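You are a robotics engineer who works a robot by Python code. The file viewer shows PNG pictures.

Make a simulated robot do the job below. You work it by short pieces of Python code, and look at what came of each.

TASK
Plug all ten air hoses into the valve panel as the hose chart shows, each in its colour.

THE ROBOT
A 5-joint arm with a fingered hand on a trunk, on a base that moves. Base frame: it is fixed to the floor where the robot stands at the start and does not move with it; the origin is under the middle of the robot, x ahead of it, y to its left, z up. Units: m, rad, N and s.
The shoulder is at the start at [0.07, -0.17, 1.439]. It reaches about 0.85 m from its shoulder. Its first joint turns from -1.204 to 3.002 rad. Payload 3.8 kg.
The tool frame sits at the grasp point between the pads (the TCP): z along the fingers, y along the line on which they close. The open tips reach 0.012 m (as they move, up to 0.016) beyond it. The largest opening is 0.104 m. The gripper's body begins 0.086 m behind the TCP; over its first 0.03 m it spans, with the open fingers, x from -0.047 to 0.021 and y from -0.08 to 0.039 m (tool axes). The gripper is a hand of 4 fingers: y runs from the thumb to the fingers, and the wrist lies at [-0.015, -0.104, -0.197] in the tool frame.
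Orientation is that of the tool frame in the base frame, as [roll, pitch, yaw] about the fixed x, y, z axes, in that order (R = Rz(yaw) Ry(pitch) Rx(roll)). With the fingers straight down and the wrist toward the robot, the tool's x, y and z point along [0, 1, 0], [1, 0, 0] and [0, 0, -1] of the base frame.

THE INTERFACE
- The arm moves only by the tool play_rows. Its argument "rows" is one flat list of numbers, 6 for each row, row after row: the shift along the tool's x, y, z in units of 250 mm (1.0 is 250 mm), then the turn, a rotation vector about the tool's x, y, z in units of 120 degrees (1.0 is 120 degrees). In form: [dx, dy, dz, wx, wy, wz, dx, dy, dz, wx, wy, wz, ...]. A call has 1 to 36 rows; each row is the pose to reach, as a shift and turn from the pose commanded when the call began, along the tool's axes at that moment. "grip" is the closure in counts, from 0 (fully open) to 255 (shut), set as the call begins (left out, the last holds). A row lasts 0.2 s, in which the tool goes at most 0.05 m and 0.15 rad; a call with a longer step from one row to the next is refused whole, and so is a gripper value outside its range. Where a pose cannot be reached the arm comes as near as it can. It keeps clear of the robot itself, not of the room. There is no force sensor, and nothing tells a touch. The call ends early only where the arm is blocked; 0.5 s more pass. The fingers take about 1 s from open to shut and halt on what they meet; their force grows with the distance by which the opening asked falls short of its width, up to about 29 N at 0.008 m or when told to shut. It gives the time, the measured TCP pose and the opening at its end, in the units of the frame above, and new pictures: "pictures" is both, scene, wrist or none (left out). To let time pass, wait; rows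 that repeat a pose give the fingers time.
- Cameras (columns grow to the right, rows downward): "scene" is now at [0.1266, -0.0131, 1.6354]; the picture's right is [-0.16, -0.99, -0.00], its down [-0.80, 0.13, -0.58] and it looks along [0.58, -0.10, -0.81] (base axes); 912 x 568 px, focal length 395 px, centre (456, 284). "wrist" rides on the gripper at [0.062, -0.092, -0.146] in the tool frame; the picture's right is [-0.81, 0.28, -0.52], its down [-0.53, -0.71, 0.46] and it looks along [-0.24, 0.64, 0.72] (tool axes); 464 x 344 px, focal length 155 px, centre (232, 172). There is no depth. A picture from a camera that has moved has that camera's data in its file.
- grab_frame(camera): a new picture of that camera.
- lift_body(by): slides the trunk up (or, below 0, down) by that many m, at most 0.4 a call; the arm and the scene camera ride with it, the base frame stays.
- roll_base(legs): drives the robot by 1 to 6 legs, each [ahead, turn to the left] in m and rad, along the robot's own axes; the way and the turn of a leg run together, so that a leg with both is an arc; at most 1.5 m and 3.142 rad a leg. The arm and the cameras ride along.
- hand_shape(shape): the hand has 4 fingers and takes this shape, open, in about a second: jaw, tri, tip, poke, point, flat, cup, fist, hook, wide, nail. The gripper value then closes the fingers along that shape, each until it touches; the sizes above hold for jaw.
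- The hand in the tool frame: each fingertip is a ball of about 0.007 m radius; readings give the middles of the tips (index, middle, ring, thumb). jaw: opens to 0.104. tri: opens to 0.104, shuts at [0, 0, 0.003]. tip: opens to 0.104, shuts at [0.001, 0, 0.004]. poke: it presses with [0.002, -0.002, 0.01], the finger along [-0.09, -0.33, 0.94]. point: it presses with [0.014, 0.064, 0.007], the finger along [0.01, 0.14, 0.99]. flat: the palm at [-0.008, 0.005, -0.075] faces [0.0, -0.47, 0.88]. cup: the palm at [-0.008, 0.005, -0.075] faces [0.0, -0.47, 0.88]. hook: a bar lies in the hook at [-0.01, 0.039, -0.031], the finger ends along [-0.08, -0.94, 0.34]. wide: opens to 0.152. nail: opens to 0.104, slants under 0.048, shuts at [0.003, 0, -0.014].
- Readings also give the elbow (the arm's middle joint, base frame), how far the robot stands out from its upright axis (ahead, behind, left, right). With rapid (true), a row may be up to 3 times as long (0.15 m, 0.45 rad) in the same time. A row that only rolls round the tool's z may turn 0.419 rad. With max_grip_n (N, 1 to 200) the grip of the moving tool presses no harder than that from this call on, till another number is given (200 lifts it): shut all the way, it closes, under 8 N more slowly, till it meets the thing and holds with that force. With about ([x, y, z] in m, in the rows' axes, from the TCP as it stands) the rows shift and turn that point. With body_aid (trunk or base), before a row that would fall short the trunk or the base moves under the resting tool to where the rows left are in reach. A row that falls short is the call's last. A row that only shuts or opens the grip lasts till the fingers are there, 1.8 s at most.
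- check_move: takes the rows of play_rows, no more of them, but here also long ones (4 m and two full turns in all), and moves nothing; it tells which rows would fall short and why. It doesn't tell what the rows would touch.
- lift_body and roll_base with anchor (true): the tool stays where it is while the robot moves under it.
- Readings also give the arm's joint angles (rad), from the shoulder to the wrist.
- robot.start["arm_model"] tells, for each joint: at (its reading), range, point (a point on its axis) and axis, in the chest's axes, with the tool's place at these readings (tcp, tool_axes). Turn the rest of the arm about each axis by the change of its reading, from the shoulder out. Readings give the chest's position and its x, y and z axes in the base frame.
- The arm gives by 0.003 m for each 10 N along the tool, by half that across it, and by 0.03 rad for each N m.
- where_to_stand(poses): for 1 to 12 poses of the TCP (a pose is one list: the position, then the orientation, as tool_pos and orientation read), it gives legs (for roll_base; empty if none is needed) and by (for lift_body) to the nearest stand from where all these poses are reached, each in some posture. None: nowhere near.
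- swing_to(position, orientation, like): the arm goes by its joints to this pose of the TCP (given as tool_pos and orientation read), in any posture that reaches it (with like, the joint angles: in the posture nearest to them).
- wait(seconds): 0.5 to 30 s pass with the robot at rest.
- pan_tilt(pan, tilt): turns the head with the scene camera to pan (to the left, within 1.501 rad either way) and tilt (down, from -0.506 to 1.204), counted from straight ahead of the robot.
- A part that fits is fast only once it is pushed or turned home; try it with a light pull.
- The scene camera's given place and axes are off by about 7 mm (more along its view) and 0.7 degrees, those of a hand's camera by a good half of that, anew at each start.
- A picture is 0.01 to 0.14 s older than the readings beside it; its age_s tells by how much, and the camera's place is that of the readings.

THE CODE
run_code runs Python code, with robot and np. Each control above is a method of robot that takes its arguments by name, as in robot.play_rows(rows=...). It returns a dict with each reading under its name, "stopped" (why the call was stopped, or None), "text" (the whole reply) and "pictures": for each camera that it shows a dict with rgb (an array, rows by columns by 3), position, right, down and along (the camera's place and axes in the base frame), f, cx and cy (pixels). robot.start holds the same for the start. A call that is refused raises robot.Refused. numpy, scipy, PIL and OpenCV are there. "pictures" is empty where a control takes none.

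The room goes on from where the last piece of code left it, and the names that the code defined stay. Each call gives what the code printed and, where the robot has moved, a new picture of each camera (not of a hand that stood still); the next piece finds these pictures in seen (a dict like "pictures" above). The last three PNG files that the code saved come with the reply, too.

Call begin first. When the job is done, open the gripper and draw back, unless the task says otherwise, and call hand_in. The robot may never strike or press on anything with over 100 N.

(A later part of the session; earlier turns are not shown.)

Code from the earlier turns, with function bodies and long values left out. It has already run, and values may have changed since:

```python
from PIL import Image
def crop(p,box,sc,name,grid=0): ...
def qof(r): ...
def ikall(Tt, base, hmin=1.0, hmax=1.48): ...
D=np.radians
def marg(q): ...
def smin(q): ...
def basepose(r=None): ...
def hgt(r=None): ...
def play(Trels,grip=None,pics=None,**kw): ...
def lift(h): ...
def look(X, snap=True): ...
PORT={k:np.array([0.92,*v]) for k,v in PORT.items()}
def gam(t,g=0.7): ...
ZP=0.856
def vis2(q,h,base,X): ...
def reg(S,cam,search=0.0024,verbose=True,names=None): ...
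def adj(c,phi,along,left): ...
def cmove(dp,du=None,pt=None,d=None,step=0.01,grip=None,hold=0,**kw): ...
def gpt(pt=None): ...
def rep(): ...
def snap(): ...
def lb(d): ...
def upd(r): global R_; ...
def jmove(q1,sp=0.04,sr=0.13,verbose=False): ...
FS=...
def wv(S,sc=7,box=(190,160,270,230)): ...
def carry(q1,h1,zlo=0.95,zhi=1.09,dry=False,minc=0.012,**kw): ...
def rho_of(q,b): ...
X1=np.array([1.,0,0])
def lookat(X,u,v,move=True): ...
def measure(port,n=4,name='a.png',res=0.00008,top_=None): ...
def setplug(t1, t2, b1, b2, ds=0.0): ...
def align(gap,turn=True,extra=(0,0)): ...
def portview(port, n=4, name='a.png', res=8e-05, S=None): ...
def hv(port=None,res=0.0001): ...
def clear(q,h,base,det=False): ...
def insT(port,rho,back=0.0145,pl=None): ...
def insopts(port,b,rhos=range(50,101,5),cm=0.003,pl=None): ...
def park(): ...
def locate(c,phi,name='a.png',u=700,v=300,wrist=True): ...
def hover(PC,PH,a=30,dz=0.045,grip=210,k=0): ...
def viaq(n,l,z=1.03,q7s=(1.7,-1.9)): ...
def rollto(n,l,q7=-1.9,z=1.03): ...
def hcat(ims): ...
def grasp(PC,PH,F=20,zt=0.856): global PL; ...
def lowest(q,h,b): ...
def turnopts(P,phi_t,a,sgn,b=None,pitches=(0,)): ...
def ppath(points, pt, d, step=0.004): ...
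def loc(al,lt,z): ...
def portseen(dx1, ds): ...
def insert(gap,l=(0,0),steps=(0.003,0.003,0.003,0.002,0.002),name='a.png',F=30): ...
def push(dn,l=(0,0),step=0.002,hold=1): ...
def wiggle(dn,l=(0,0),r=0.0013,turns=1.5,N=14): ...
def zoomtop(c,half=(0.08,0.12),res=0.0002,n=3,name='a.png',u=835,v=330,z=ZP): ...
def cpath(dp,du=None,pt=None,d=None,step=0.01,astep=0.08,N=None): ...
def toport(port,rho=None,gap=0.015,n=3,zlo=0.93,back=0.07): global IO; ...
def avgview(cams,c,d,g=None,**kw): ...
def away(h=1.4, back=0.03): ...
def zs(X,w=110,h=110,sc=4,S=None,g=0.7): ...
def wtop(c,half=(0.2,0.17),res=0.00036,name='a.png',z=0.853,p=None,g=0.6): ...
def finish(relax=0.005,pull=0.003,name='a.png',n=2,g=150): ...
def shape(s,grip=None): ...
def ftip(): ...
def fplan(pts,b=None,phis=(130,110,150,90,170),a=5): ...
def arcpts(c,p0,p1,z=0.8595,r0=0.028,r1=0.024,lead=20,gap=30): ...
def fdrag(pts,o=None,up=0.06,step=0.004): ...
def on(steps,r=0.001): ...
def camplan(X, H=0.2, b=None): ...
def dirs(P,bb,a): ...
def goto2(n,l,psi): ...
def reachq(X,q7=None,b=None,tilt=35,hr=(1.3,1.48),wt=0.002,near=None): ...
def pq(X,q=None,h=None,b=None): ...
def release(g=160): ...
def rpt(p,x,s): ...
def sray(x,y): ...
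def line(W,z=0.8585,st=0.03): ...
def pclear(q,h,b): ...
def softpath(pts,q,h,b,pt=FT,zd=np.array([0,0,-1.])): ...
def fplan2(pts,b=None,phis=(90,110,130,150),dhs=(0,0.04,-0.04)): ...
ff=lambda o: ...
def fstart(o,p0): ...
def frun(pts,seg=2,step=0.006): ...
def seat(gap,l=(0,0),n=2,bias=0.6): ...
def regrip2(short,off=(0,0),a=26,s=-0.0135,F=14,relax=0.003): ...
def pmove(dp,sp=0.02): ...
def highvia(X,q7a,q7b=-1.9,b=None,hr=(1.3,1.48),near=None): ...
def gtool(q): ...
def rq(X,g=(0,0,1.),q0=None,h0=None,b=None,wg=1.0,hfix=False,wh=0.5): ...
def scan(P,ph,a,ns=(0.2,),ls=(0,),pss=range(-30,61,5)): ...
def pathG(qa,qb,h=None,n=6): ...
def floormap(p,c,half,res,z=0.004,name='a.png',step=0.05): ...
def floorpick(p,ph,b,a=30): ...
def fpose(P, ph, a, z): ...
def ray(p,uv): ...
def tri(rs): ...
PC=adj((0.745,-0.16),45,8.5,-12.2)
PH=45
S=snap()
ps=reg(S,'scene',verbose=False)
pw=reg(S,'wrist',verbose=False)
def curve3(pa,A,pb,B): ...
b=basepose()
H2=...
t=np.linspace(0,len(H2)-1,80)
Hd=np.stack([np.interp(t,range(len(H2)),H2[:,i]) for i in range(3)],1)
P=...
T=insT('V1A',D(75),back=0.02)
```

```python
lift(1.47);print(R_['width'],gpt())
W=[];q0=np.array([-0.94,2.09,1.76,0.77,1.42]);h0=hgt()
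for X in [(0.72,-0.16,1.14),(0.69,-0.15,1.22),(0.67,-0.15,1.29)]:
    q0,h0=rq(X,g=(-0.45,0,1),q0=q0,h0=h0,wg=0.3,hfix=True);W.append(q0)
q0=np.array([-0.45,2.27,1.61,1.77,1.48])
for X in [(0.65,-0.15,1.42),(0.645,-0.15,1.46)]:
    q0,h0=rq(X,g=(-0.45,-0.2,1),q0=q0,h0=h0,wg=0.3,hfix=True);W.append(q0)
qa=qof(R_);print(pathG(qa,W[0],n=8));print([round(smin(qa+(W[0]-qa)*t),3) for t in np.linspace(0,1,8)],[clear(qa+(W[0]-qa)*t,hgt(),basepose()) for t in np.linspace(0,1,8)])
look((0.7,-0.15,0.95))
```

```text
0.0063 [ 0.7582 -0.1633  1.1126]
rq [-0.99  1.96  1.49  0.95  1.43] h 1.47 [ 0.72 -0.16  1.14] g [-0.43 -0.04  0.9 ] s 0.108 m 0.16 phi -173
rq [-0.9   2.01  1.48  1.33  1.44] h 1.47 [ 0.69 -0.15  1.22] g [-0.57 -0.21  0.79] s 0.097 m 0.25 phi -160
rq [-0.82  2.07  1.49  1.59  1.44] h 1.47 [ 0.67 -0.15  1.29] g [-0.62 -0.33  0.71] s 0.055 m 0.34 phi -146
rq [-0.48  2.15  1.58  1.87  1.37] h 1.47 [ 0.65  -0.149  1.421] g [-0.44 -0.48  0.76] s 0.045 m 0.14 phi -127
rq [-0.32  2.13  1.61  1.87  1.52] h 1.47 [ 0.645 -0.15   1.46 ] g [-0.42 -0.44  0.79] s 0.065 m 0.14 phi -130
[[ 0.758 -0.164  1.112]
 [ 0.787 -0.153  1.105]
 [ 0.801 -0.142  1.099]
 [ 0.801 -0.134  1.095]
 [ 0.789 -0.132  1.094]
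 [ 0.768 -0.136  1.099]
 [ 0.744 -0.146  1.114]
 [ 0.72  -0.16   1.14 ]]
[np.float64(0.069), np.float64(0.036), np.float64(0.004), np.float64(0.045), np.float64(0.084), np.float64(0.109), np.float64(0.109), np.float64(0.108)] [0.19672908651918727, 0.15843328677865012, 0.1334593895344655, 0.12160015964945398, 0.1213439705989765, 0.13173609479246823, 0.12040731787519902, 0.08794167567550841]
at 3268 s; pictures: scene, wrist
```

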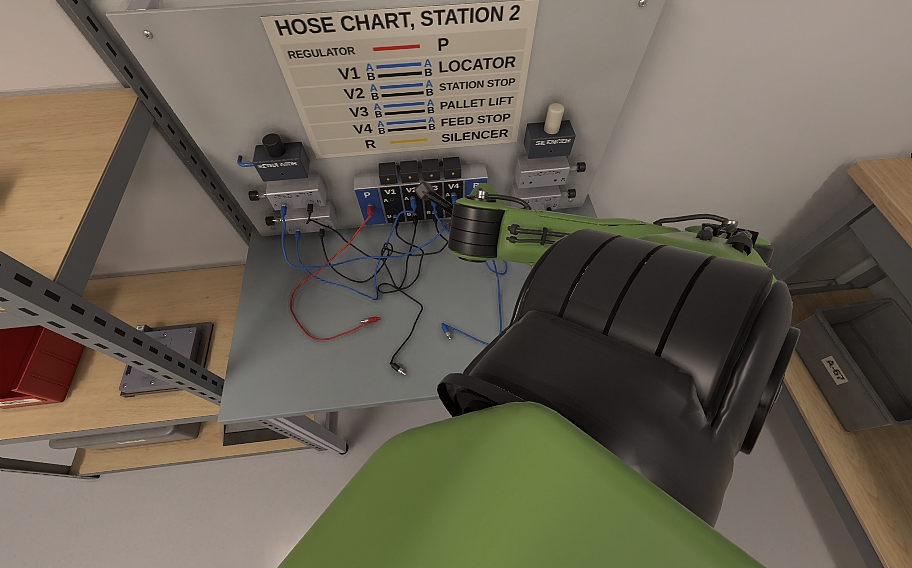

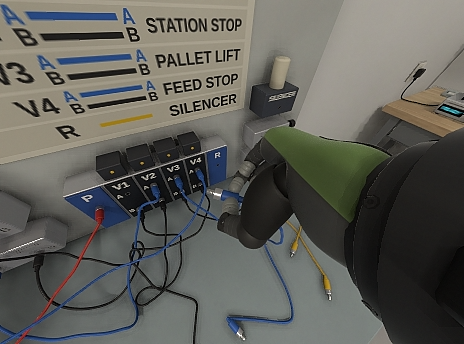

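```python
ims=[]
for q in W[:4]:
    ok=jmove(q,sp=0.02,sr=0.09);print(ok,R_['width'],gpt());ims.append(zs((0.67,-0.17,0.88),w=80,h=80,sc=2))
    if not ok or R_['width']<0.004: break
Image.fromarray(np.hstack(ims)).save('a.png')
```

```text
True 0.0058 [ 0.7202 -0.1614  1.1402]
True 0.0058 [ 0.691  -0.1491  1.2242]
True 0.0058 [ 0.67   -0.1486  1.2867]
True 0.0058 [ 0.648  -0.1461  1.4214]
at 3280 s; pictures: scene, wrist, a.png
```

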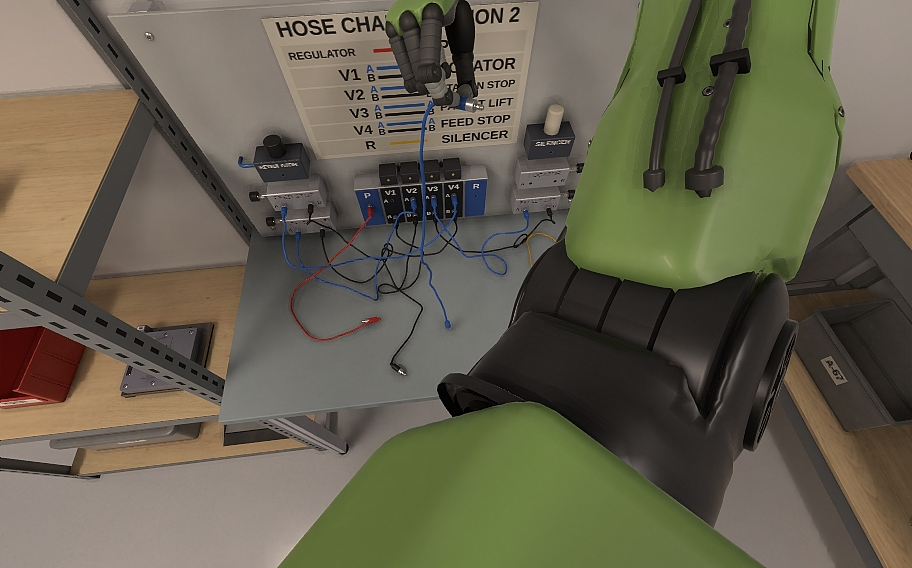

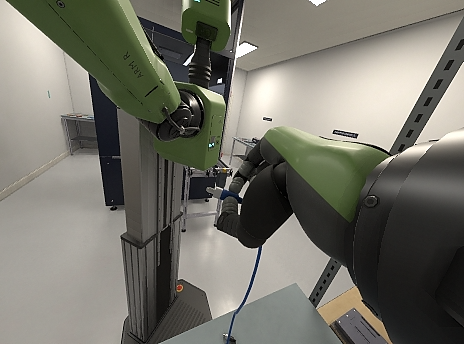

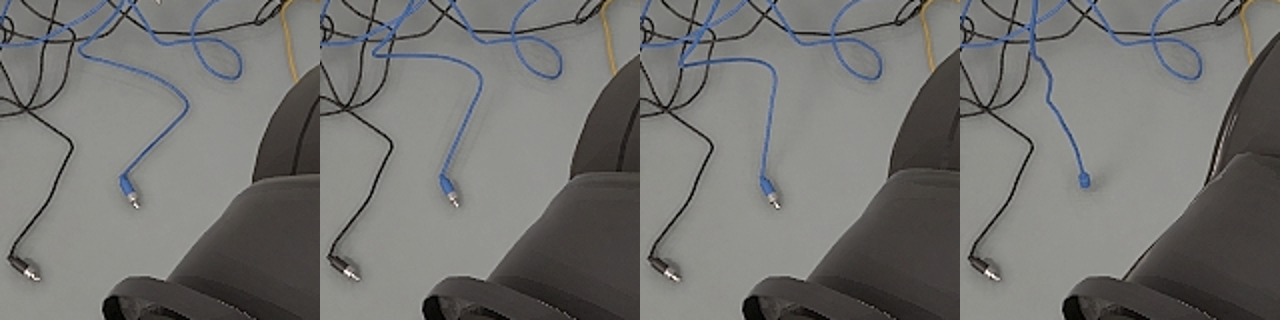

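```python
W=[];q0=qof(R_);h0=hgt()
for X in [(0.685,-0.17,1.395),(0.72,-0.195,1.34),(0.735,-0.20,1.25),(0.74,-0.20,1.15)]:
    q0,h0=rq(X,g=(-0.45,-0.15,1),q0=q0,h0=h0,wg=0.3,hfix=True);W.append(q0)
ims=[]
for q in W:
    ok=jmove(q,sp=0.015,sr=0.08);print(ok,R_['width'],gpt());ims.append(zs((0.70,-0.17,0.88),w=80,h=80,sc=2))
    if not ok or R_['width']<0.004: break
Image.fromarray(np.hstack(ims)).save('a.png')
viaq(0.75,-0.15,1.08,(qof(R_)[4],-1.9))
```

```text
rq [-0.52  2.01  1.44  1.87  1.4 ] h 1.47 [ 0.685 -0.165  1.398] g [-0.41 -0.53  0.75] s 0.015 m 0.13 phi -138
rq [-0.43  1.62  1.27  1.78  1.63] h 1.47 [ 0.72  -0.195  1.34 ] g [-0.46 -0.66  0.59] s 0.055 m 0.22 phi -163
rq [-0.74  1.74  1.25  1.53  1.53] h 1.47 [ 0.735 -0.2    1.25 ] g [-0.56 -0.39  0.73] s 0.092 m 0.41 phi -173
rq [-0.91  1.74  1.35  1.1   1.44] h 1.47 [ 0.74 -0.2   1.15] g [-0.47 -0.19  0.86] s 0.109 m 0.24 phi 176
True 0.0058 [ 0.6857 -0.1683  1.3965]
True 0.0058 [ 0.7195 -0.1955  1.3415]
True 0.0058 [ 0.7352 -0.2007  1.2496]
True 0.0059 [ 0.74   -0.2019  1.1485]
via [-1.05  1.9   1.9  -0.1   0.  ] h 1.47 [ 0.7529 -0.1428  1.0616] tilt 28
at 3290 s; pictures: scene, wrist, a.png
```

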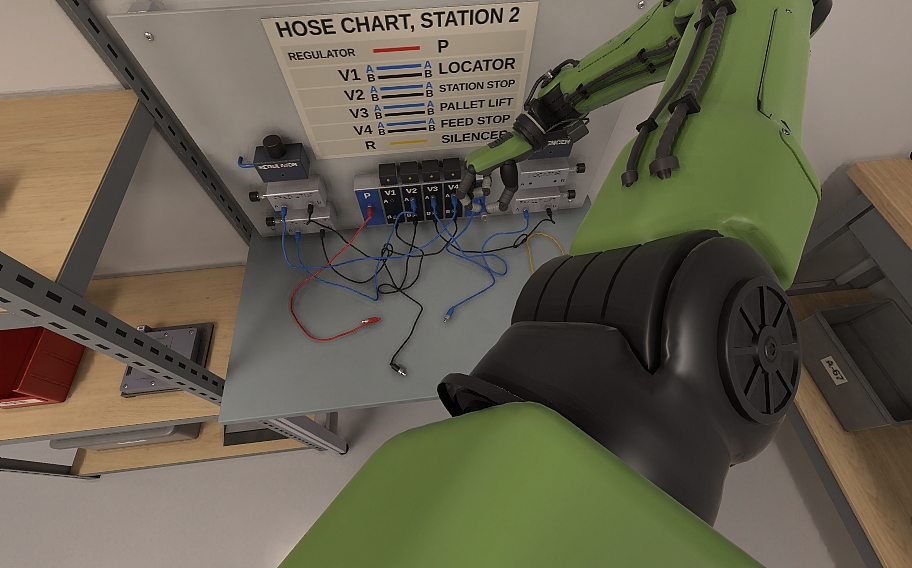

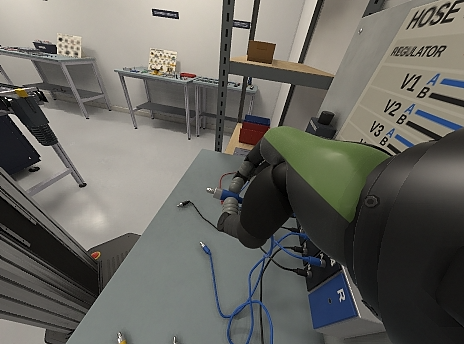

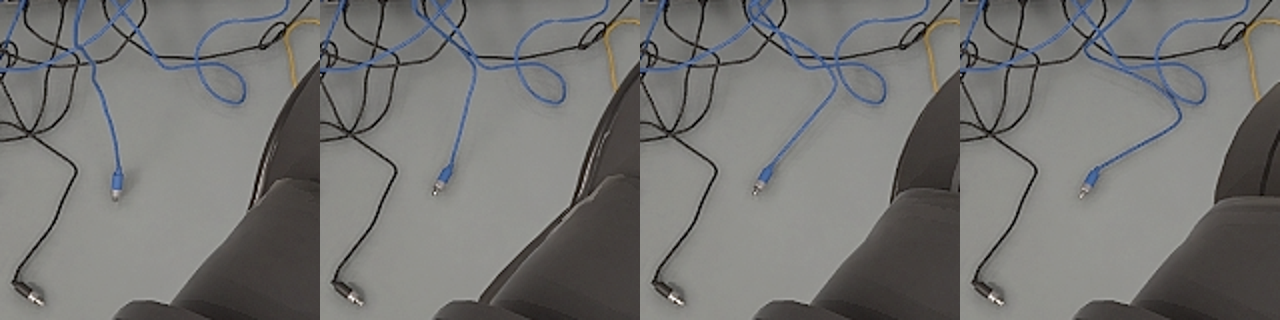

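```python
q,h=viaq(0.76,-0.19,1.07,(qof(R_)[4],-1.9));q[4]=qof(R_)[4]
assert carry(q,h,zlo=1.0,zhi=1.2,sp=0.025,sr=0.1);ims=[zs(gpt()-[0,0,0.05],w=100,h=100,sc=2)]
for q7 in (0.0,-1.0,-1.9):
    q[4]=q7;assert jmove(q,sp=0.025,sr=0.12);ims.append(zs(gpt()-[0,0,0.05],w=100,h=100,sc=2));print(R_['width'],gpt())
Image.fromarray(np.vstack([np.hstack(ims[:2]),np.hstack(ims[2:])])).save('a.png')
```

```text
via [-1.05  1.8   1.9  -0.2   0.  ] h 1.47 [ 0.7609 -0.172   1.0501] tilt 29
0.0057 [ 0.7703 -0.1916  1.0454]
0.0057 [ 0.7862 -0.1674  1.0628]
0.0058 [ 0.7749 -0.1446  1.0695]
at 3301 s; pictures: scene, wrist, a.png
```

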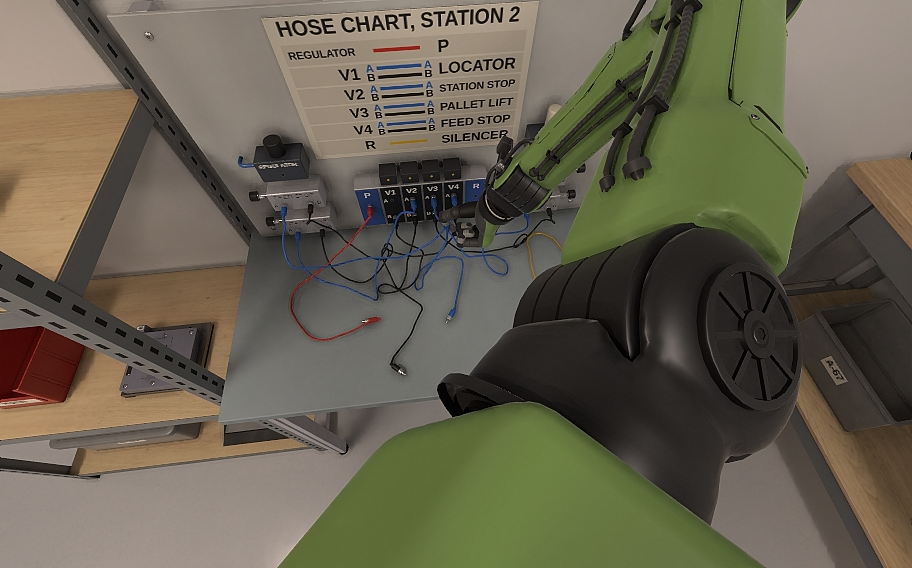

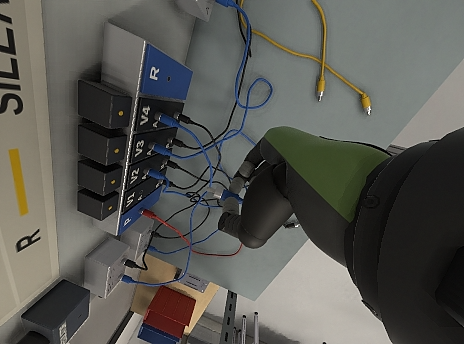

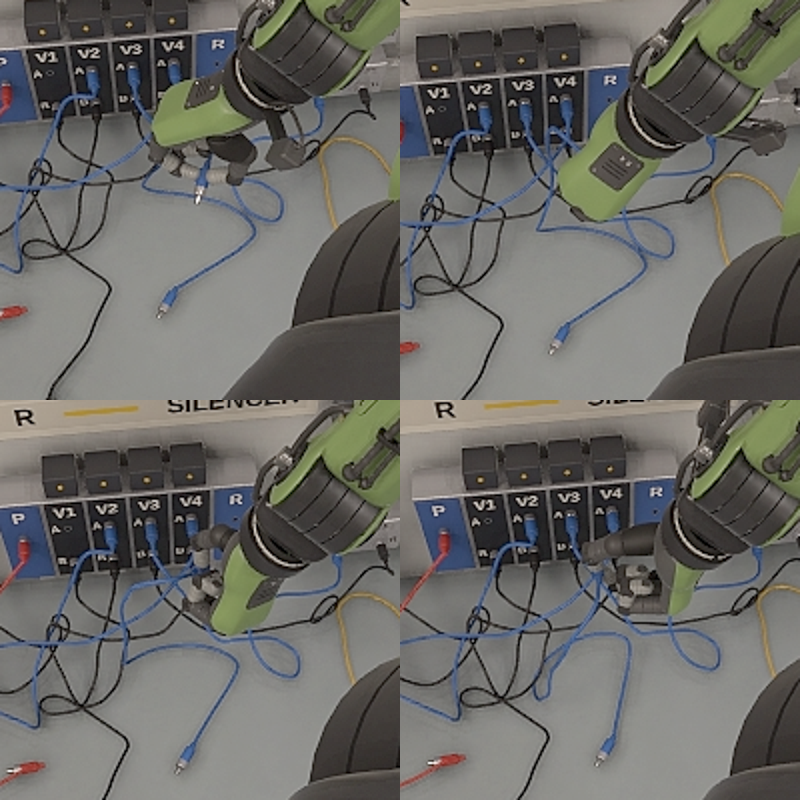

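```python
toport('V1A',75,gap=0.018,zlo=1.0);print(clear(qof(R_),hgt(),basepose(),True),qof(R_))
```

```text
rho=75 q=[-0.79  2.12  1.71  0.05 -1.38] h=1.241 c=0.007 fc=0.006 vis=-9.45 m=0.358 s=0.105
rho 81
tip gap 18.6 mm; port at x1 -2.1 x2 -1.0; dir [ 1.      0.0027 -0.0007] e [-0.6454 -0.7639] [-1.      0.0078] reg shift [-1.  -1.  -0.8] w 0.006
(0.0333, 'plug', 6) [-0.717  1.981  1.833 -0.024 -1.468]
at 3313 s; pictures: scene, wrist, a.png
```

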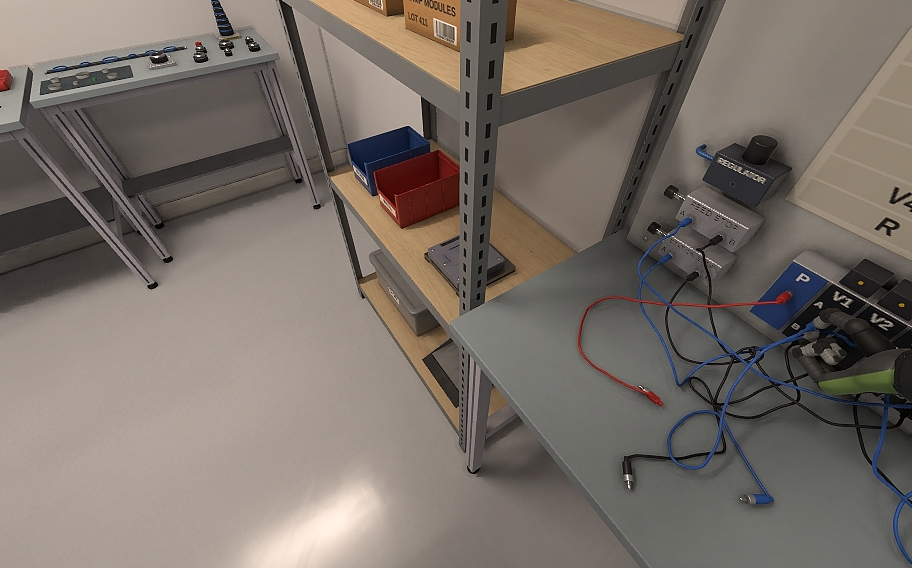

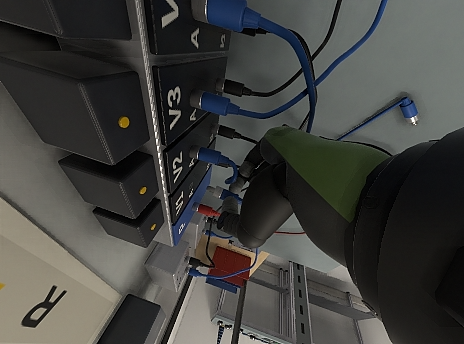

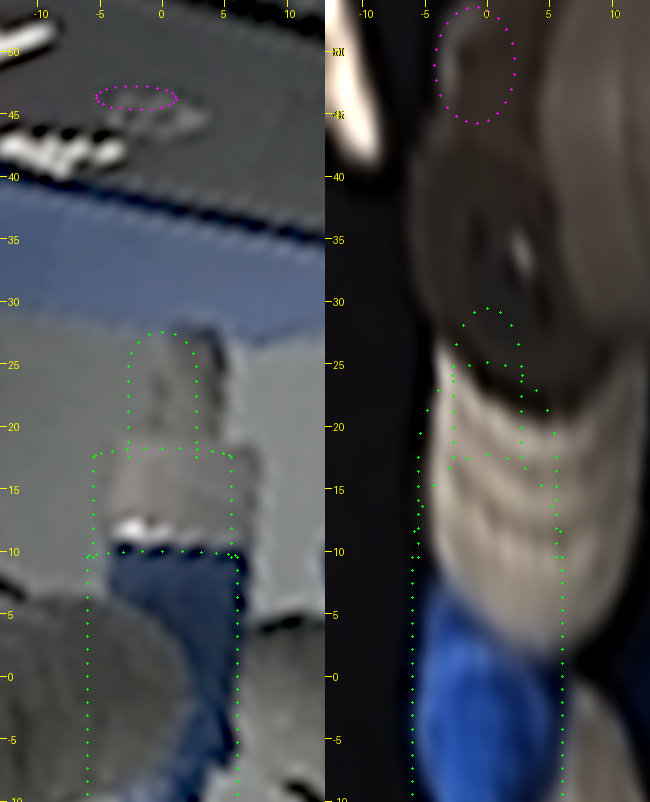

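```python
b=basepose()
for dl in (0,-0.05,-0.1,-0.15):
    out=[]
    for rho in (50,60,70,80,90):
        Tt=insT('V1A',D(rho),back=0.07);Tt[1,3]+=dl
        for q,h in ikall(Tt,b,1.08,1.45):
            if q[4]<0 and q[1]>1.2 and marg(q)>0.07: out.append((rho,round(h,3),round(float(vis2(q,h,b,PORT['V1A']+[-0.045,dl,0])),1),round(clear(q,h,b),3)))
    print(dl,out)
```

```text
0 [(60, np.float64(1.343), -0.2, 0.064), (70, np.float64(1.291), -4.3, 0.06), (80, np.float64(1.255), -10.6, 0.057), (90, np.float64(1.231), -6.5, 0.052)]
-0.05 [(70, np.float64(1.326), -6.7, 0.06), (80, np.float64(1.304), -8.2, 0.057), (90, np.float64(1.29), -2.5, 0.053)]
-0.1 [(70, np.float64(1.359), -6.5, 0.062), (80, np.float64(1.345), -4.1, 0.058), (90, np.float64(1.336), 1.7, 0.054)]
-0.15 [(70, np.float64(1.387), -5.0, 0.068), (80, np.float64(1.377), -0.4, 0.062), (90, np.float64(1.368), 5.5, 0.062)]
at 3313 s; pictures: none, as the robot has not moved
```

```python
setplug(2.3,2.1,1.2,0.4,ds=0.5);portseen(1.3,-1.2);align(0.006);measure('V1A',4);print(clear(qof(R_),hgt(),basepose(),True),'rho %.0f'%rho_of(qof(R_),basepose()),qof(R_))
```

```text
plug in hand [ 0.0041 -0.0013 -0.0106] a 19.2 b 0.8
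move [10.9  3.3  1.4]
tip gap 5.1 mm; port at x1 1.1 x2 0.5; dir [ 1.     -0.0061 -0.0033] e [-0.6852 -0.7284] [-1.     -0.0073] reg shift [-1.5  0.8 -0.2] w 0.0045
(0.0171, 'plug', 6) rho 78 [-0.744  2.04   1.744  0.103 -1.484]
at 3319 s; pictures: scene, wrist, a.png
```

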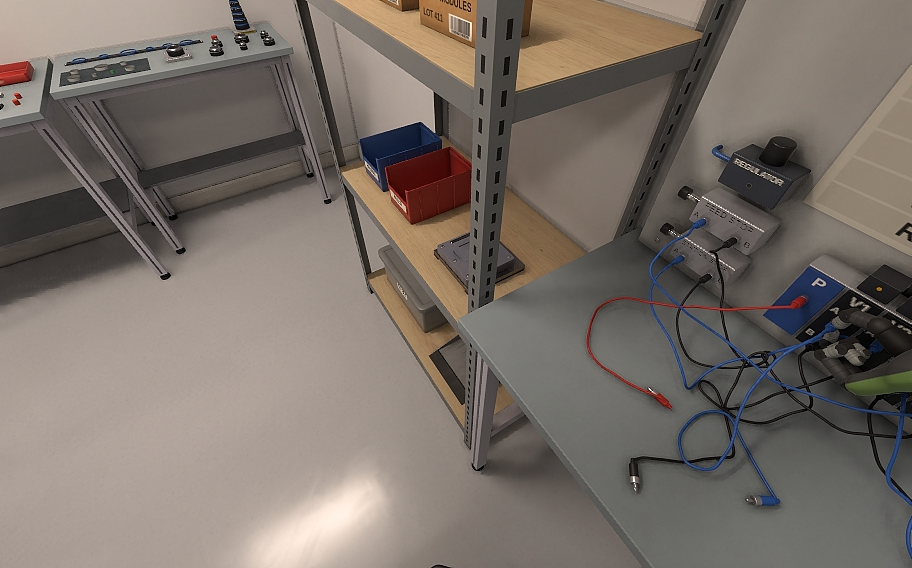

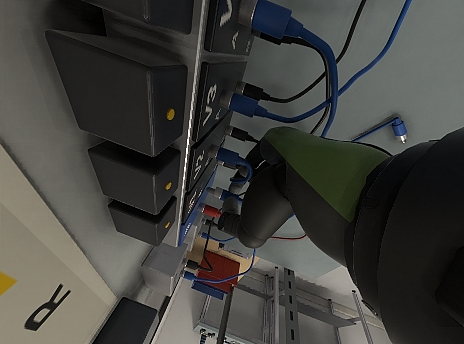

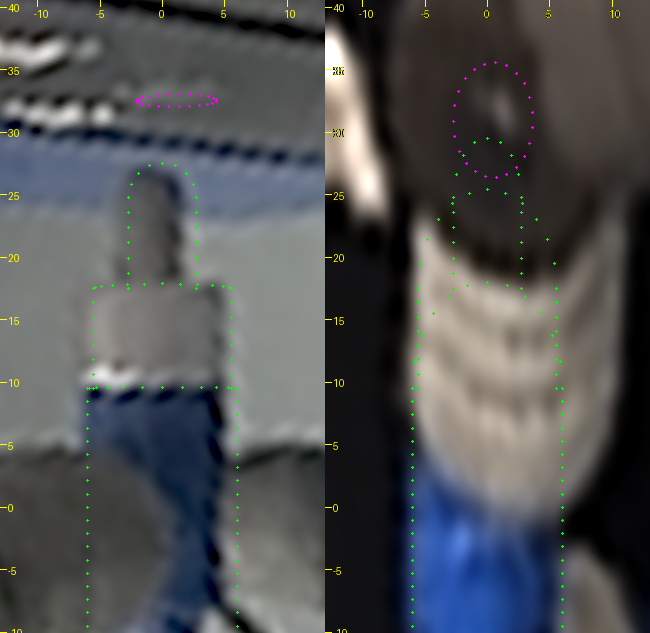

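```python
rep();push(0.001,(1.8,1.0));rep()
Image.fromarray(np.hstack([wv(snap(),6,(190,140,270,230))])).save('b.png');im=measure('V1A',3)
```

```text
G [ 0.8826 -0.0351  0.9994] phi 10.2 pitch -1.6 ytilt -78.1 h 1.239 w 0.0045 tips [ 0.0043  0.0087 -0.0135  0.0036 -0.0125 -0.0151] tipz [0.9897 1.0107]
push 1.0 -> tip [-5.  -0.8 -0.2] w 0.0046
G [ 0.8811 -0.0355  0.9979] phi 10.3 pitch -1.6 ytilt -77.5 h 1.241 w 0.0046 tips [ 0.0043  0.0079 -0.0124  0.0036 -0.0125 -0.0151] tipz [0.9887 1.0091]
tip gap 5.2 mm; port at x1 -1.9 x2 -1.4; dir [ 1.     -0.0067 -0.0014] e [-0.6937 -0.7203] [-1.     -0.0048] reg shift [-0.2 -0.6 -1. ] w 0.0046
at 3323 s; pictures: scene, wrist, b.png, a.png
```

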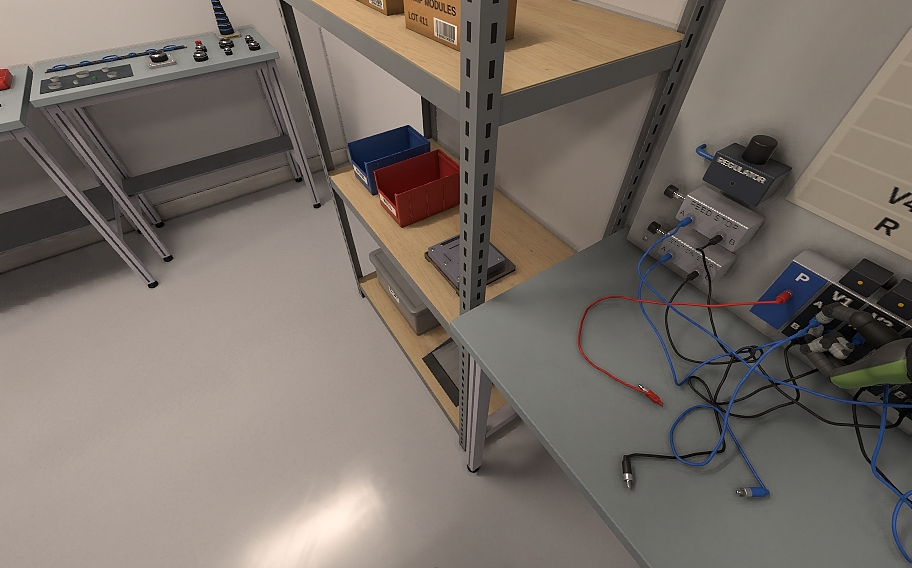

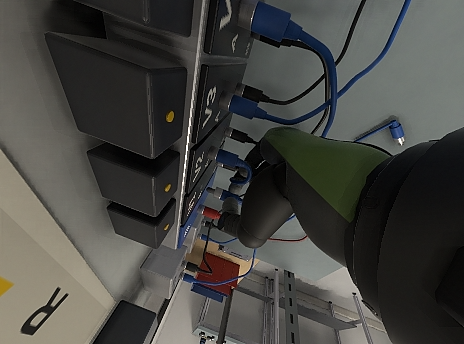

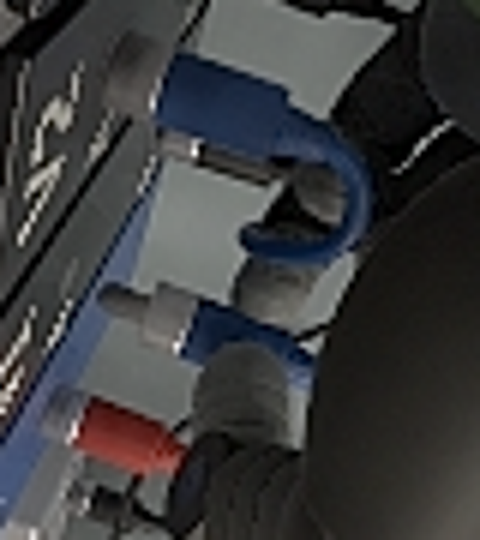

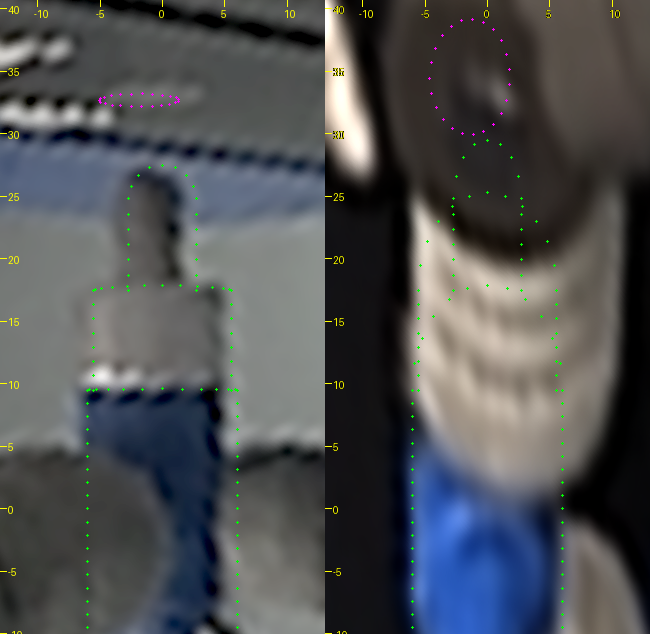

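```python
seat(0.0052,(0.1,-0.4),2);Image.fromarray(wv(snap(),6,(190,140,270,230))).save('b.png')
```

```text
push 5.7 -> tip [ 1.  -1.6 -2.2] w 0.004
wiggle 3.5 -> tip [ 3.2  0.5 -0.9] w 0.0022
pinch is getting shallow
(0.0093, 'plug', 6) rho 76
at 3331 s; pictures: scene, wrist, a.png, b.png
```

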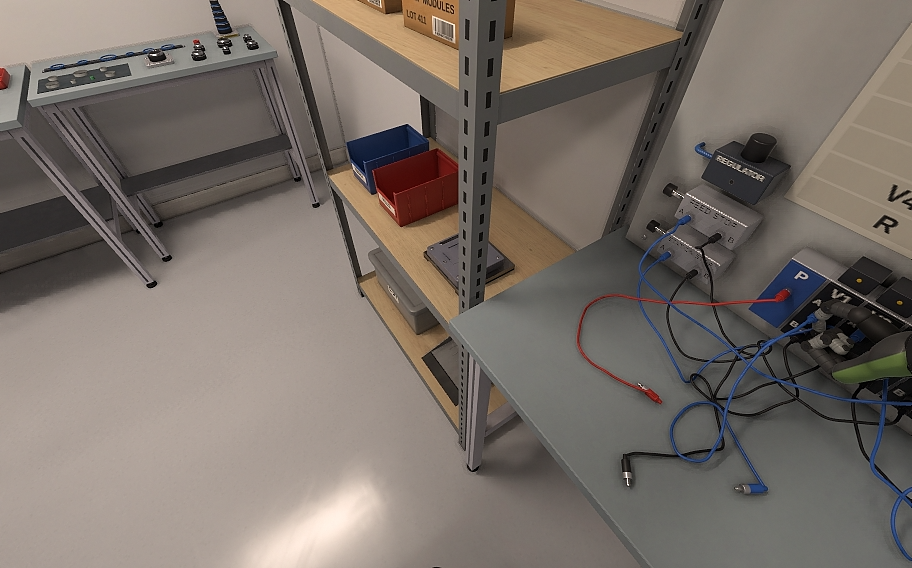

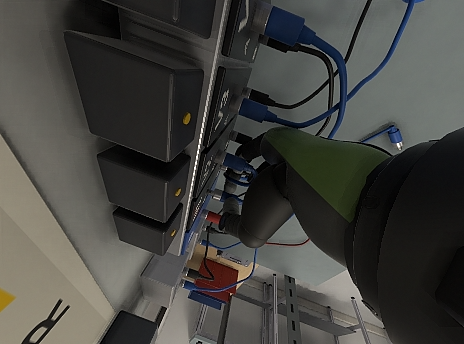

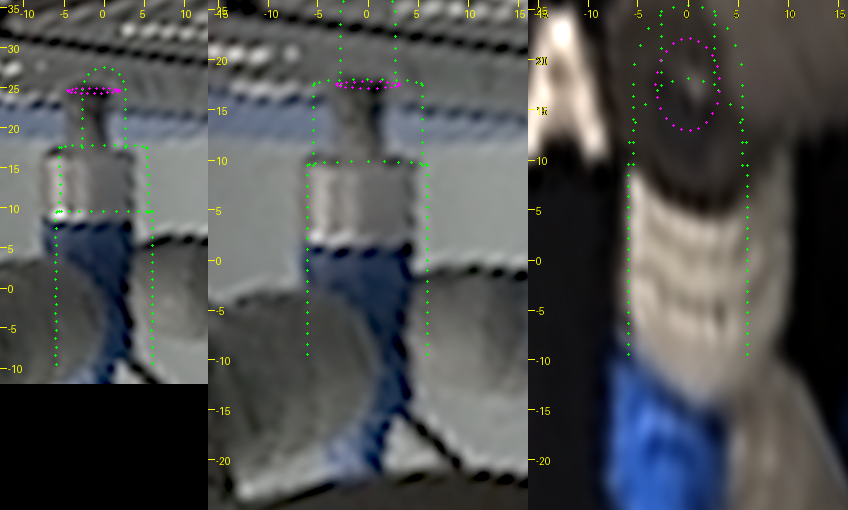

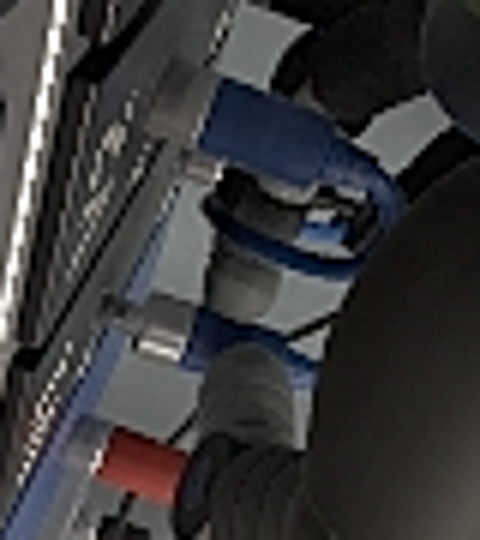

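```python
push(0.003,(0.3,0.5),step=0.0015);i0=hv();rep()
hcat([i0,portview('V1A',2,None,res=0.0001)]).save('a.png')
```

```text
push 3.0 -> tip [ 6.7 -0.4 -2.6] w 0.0001
G [ 0.8929 -0.0351  0.9957] phi 10.3 pitch -2.2 ytilt -75.3 h 1.240 w 0.0001 tips [ 0.0049  0.0032 -0.0155  0.0006 -0.0076 -0.0167] tipz [0.9919 1.0022]
at 3335 s; pictures: scene, wrist, a.png
```

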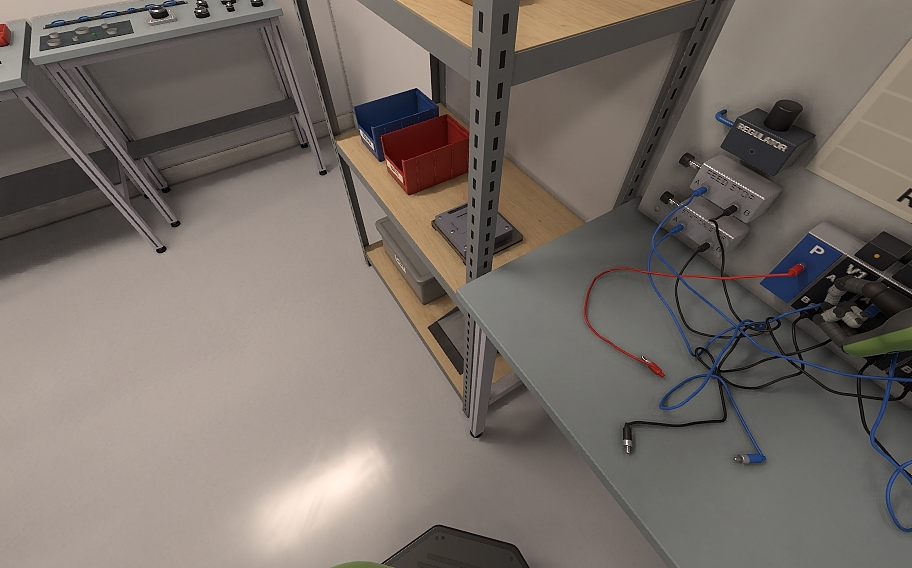

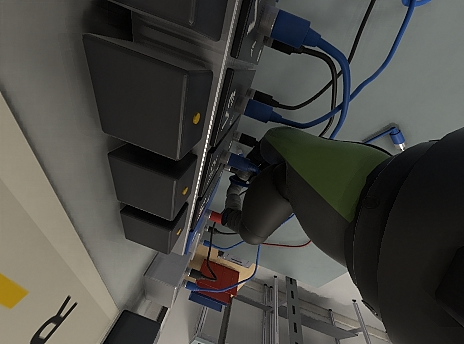

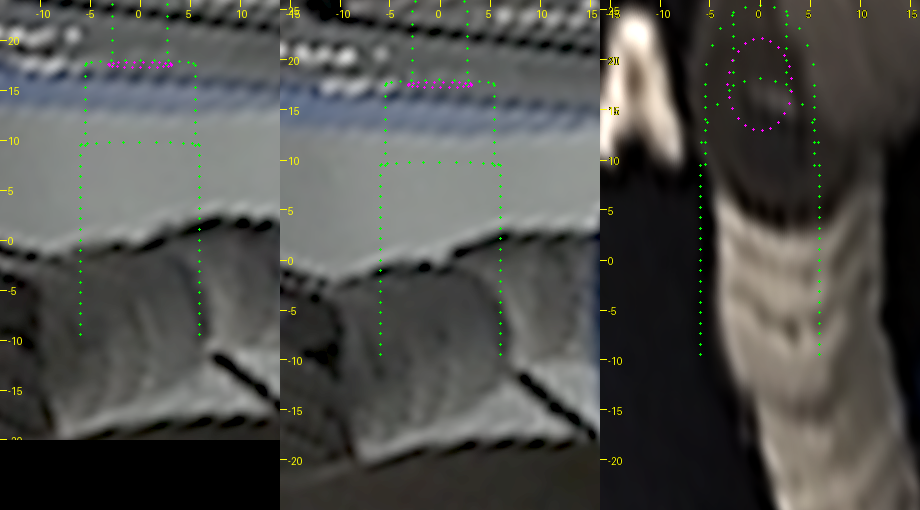

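```python
play([np.eye(4)],grip=225);cmove(-0.02*X1,step=0.005);i0=wv(snap(),5,(190,130,280,230))
pmove([-0.03,0,0.012]);i1=wv(snap(),5,(190,130,280,230));lb(0.05);play([np.eye(4)],grip=210)
Image.fromarray(np.hstack([i0,i1])).save('a.png')
rollto(0.73,-0.13,q7=1.4,z=1.1);park();b=basepose();goto2(b[0],b[1],30)
lookat((0.76,-0.02,ZP),500,300);S=snap();ps=reg(S,'scene',verbose=False);wtop((0.74,-0.02),(0.19,0.2),0.0004,'b.png',z=ZP,p=ps)
```

```text
via [-1.05  2.    2.   -0.2   0.  ] h 1.47 [ 0.7364 -0.1192  1.0719] tilt 27
NOTE: ["out of reach, approached as far as the arm can: row 2 (row 2: the arm can't take that pose from this posture; short by 0.009 m and 0.017 rad)"]
jmove off: at [-0.737  1.873  1.815  0.202 -1.501] wanted [-1.05   2.     2.    -0.2   -1.504] dh -0.000
t=3355 base n 0.196 l -0.135 psi 30.3 h 1.421 q [-0.702  1.297  2.091 -0.288  1.403] tcp [ 0.7047 -0.2065  1.0365] w 0.0186 out [0.449, 0.272, 0.309, 0.571]
at 3357 s; pictures: scene, wrist, a.png, b.png
```

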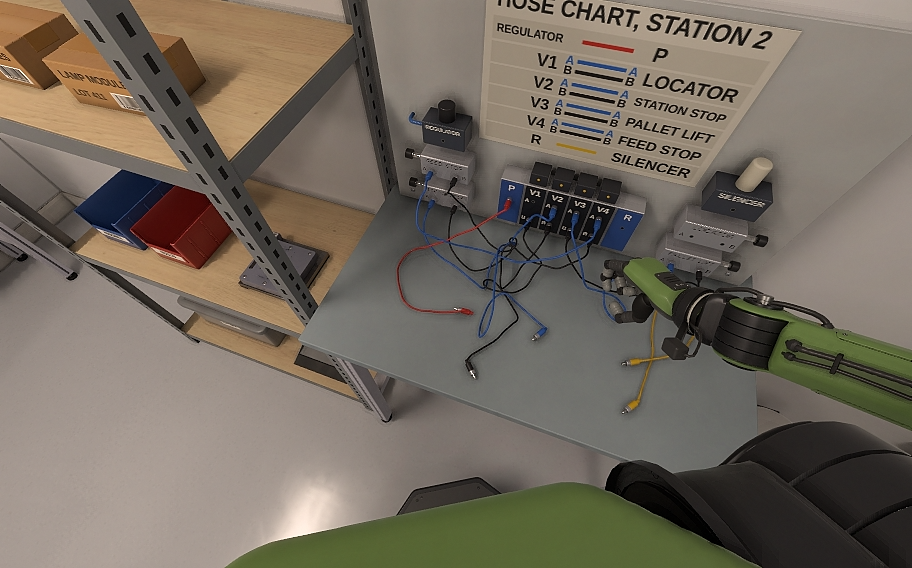

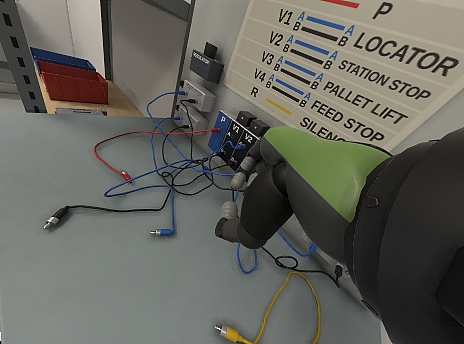

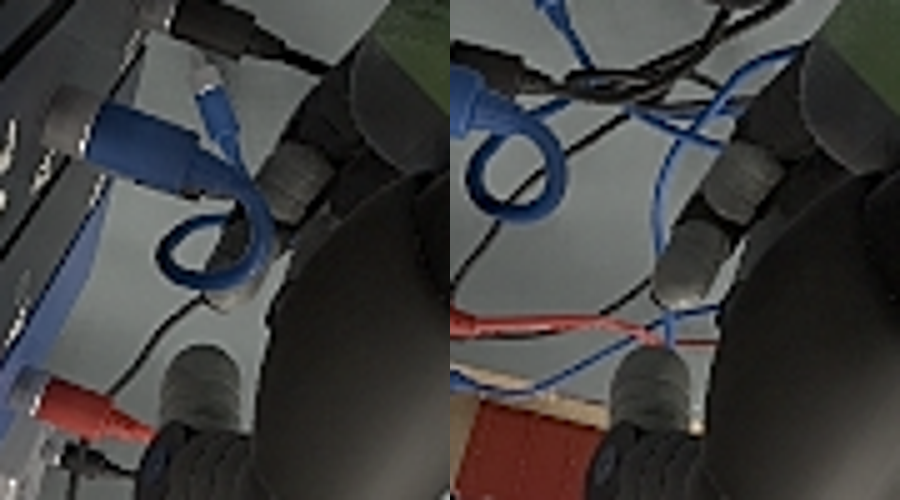

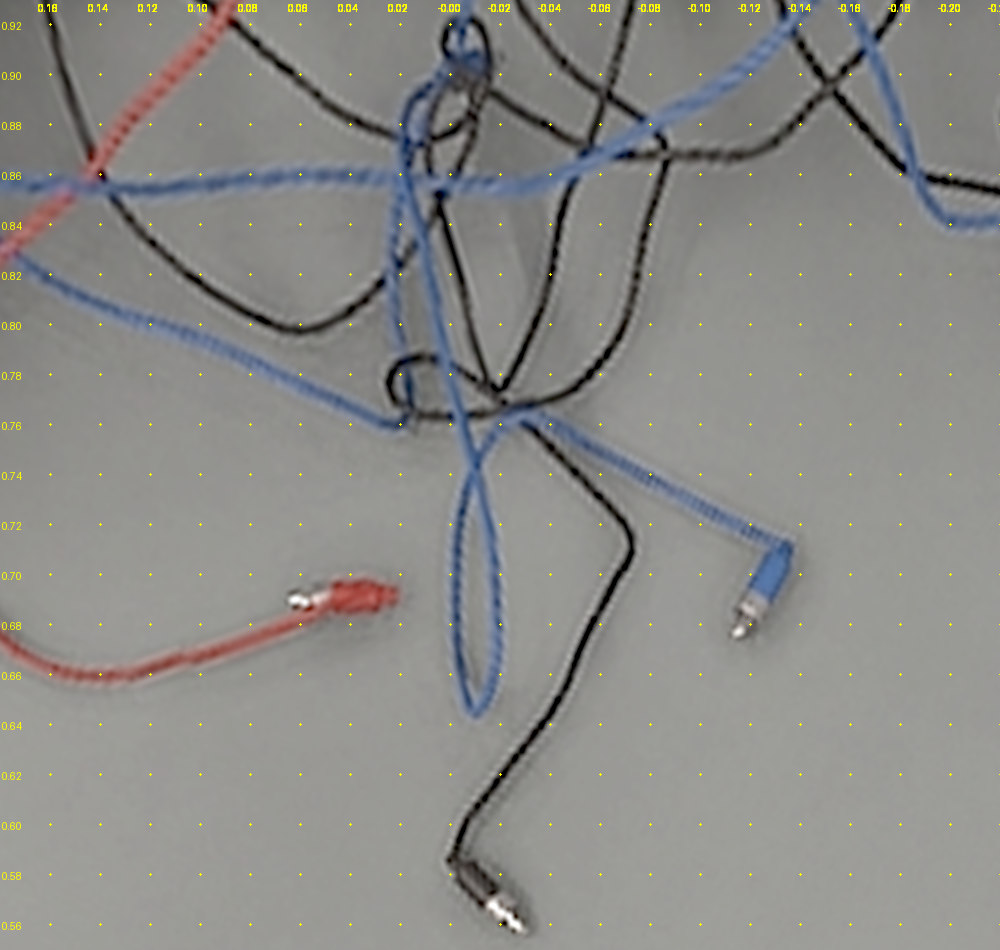

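```python
PC=np.array([0.699,-0.128,ZP]);PH=152
b=basepose();scan(PC,PH,30,ns=(b[0],),ls=(b[1],),pss=range(30,61,5))
goto2(b[0],b[1],45);hover(PC,PH,30,dz=0.05);rep();locate(PC,PH,u=700,v=300)
S=snap();Image.fromarray(np.hstack([zs((0.86,-0.02,0.89),w=60,h=60,sc=6,S=S),np.array(crop(gam(S['wrist']['rgb'],0.6),(170,60,350,240),4,None))])).save('b.png')
```

```text
n 0.20 l -0.13 [(35, 0.41, 0.102), (40, 0.31, 0.112), (45, 0.25, 0.115), (50, 0.2, 0.117), (55, 0.18, 0.118), (60, 0.16, 0.118)]
t=3358 base n 0.196 l -0.135 psi 45.0 h 1.422 q [-0.702  1.297  2.093 -0.288  1.401] tcp [ 0.7052 -0.0751  1.0351] w 0.0186 out [0.449, 0.272, 0.309, 0.572]
q=[-0.91  1.69  1.76  0.41  1.78] h=1.231 c=0.044 m=0.247 s=0.115
G [ 0.6987 -0.1261  0.9063] phi 151.7 pitch -0.2 ytilt -0.0 h 1.281 w 0.0186 tips [ 0.003   0.017  -0.014   0.0017 -0.0171 -0.0157] tipz [0.906  0.9069]
at 3364 s; pictures: scene, wrist, a.png, b.png
```

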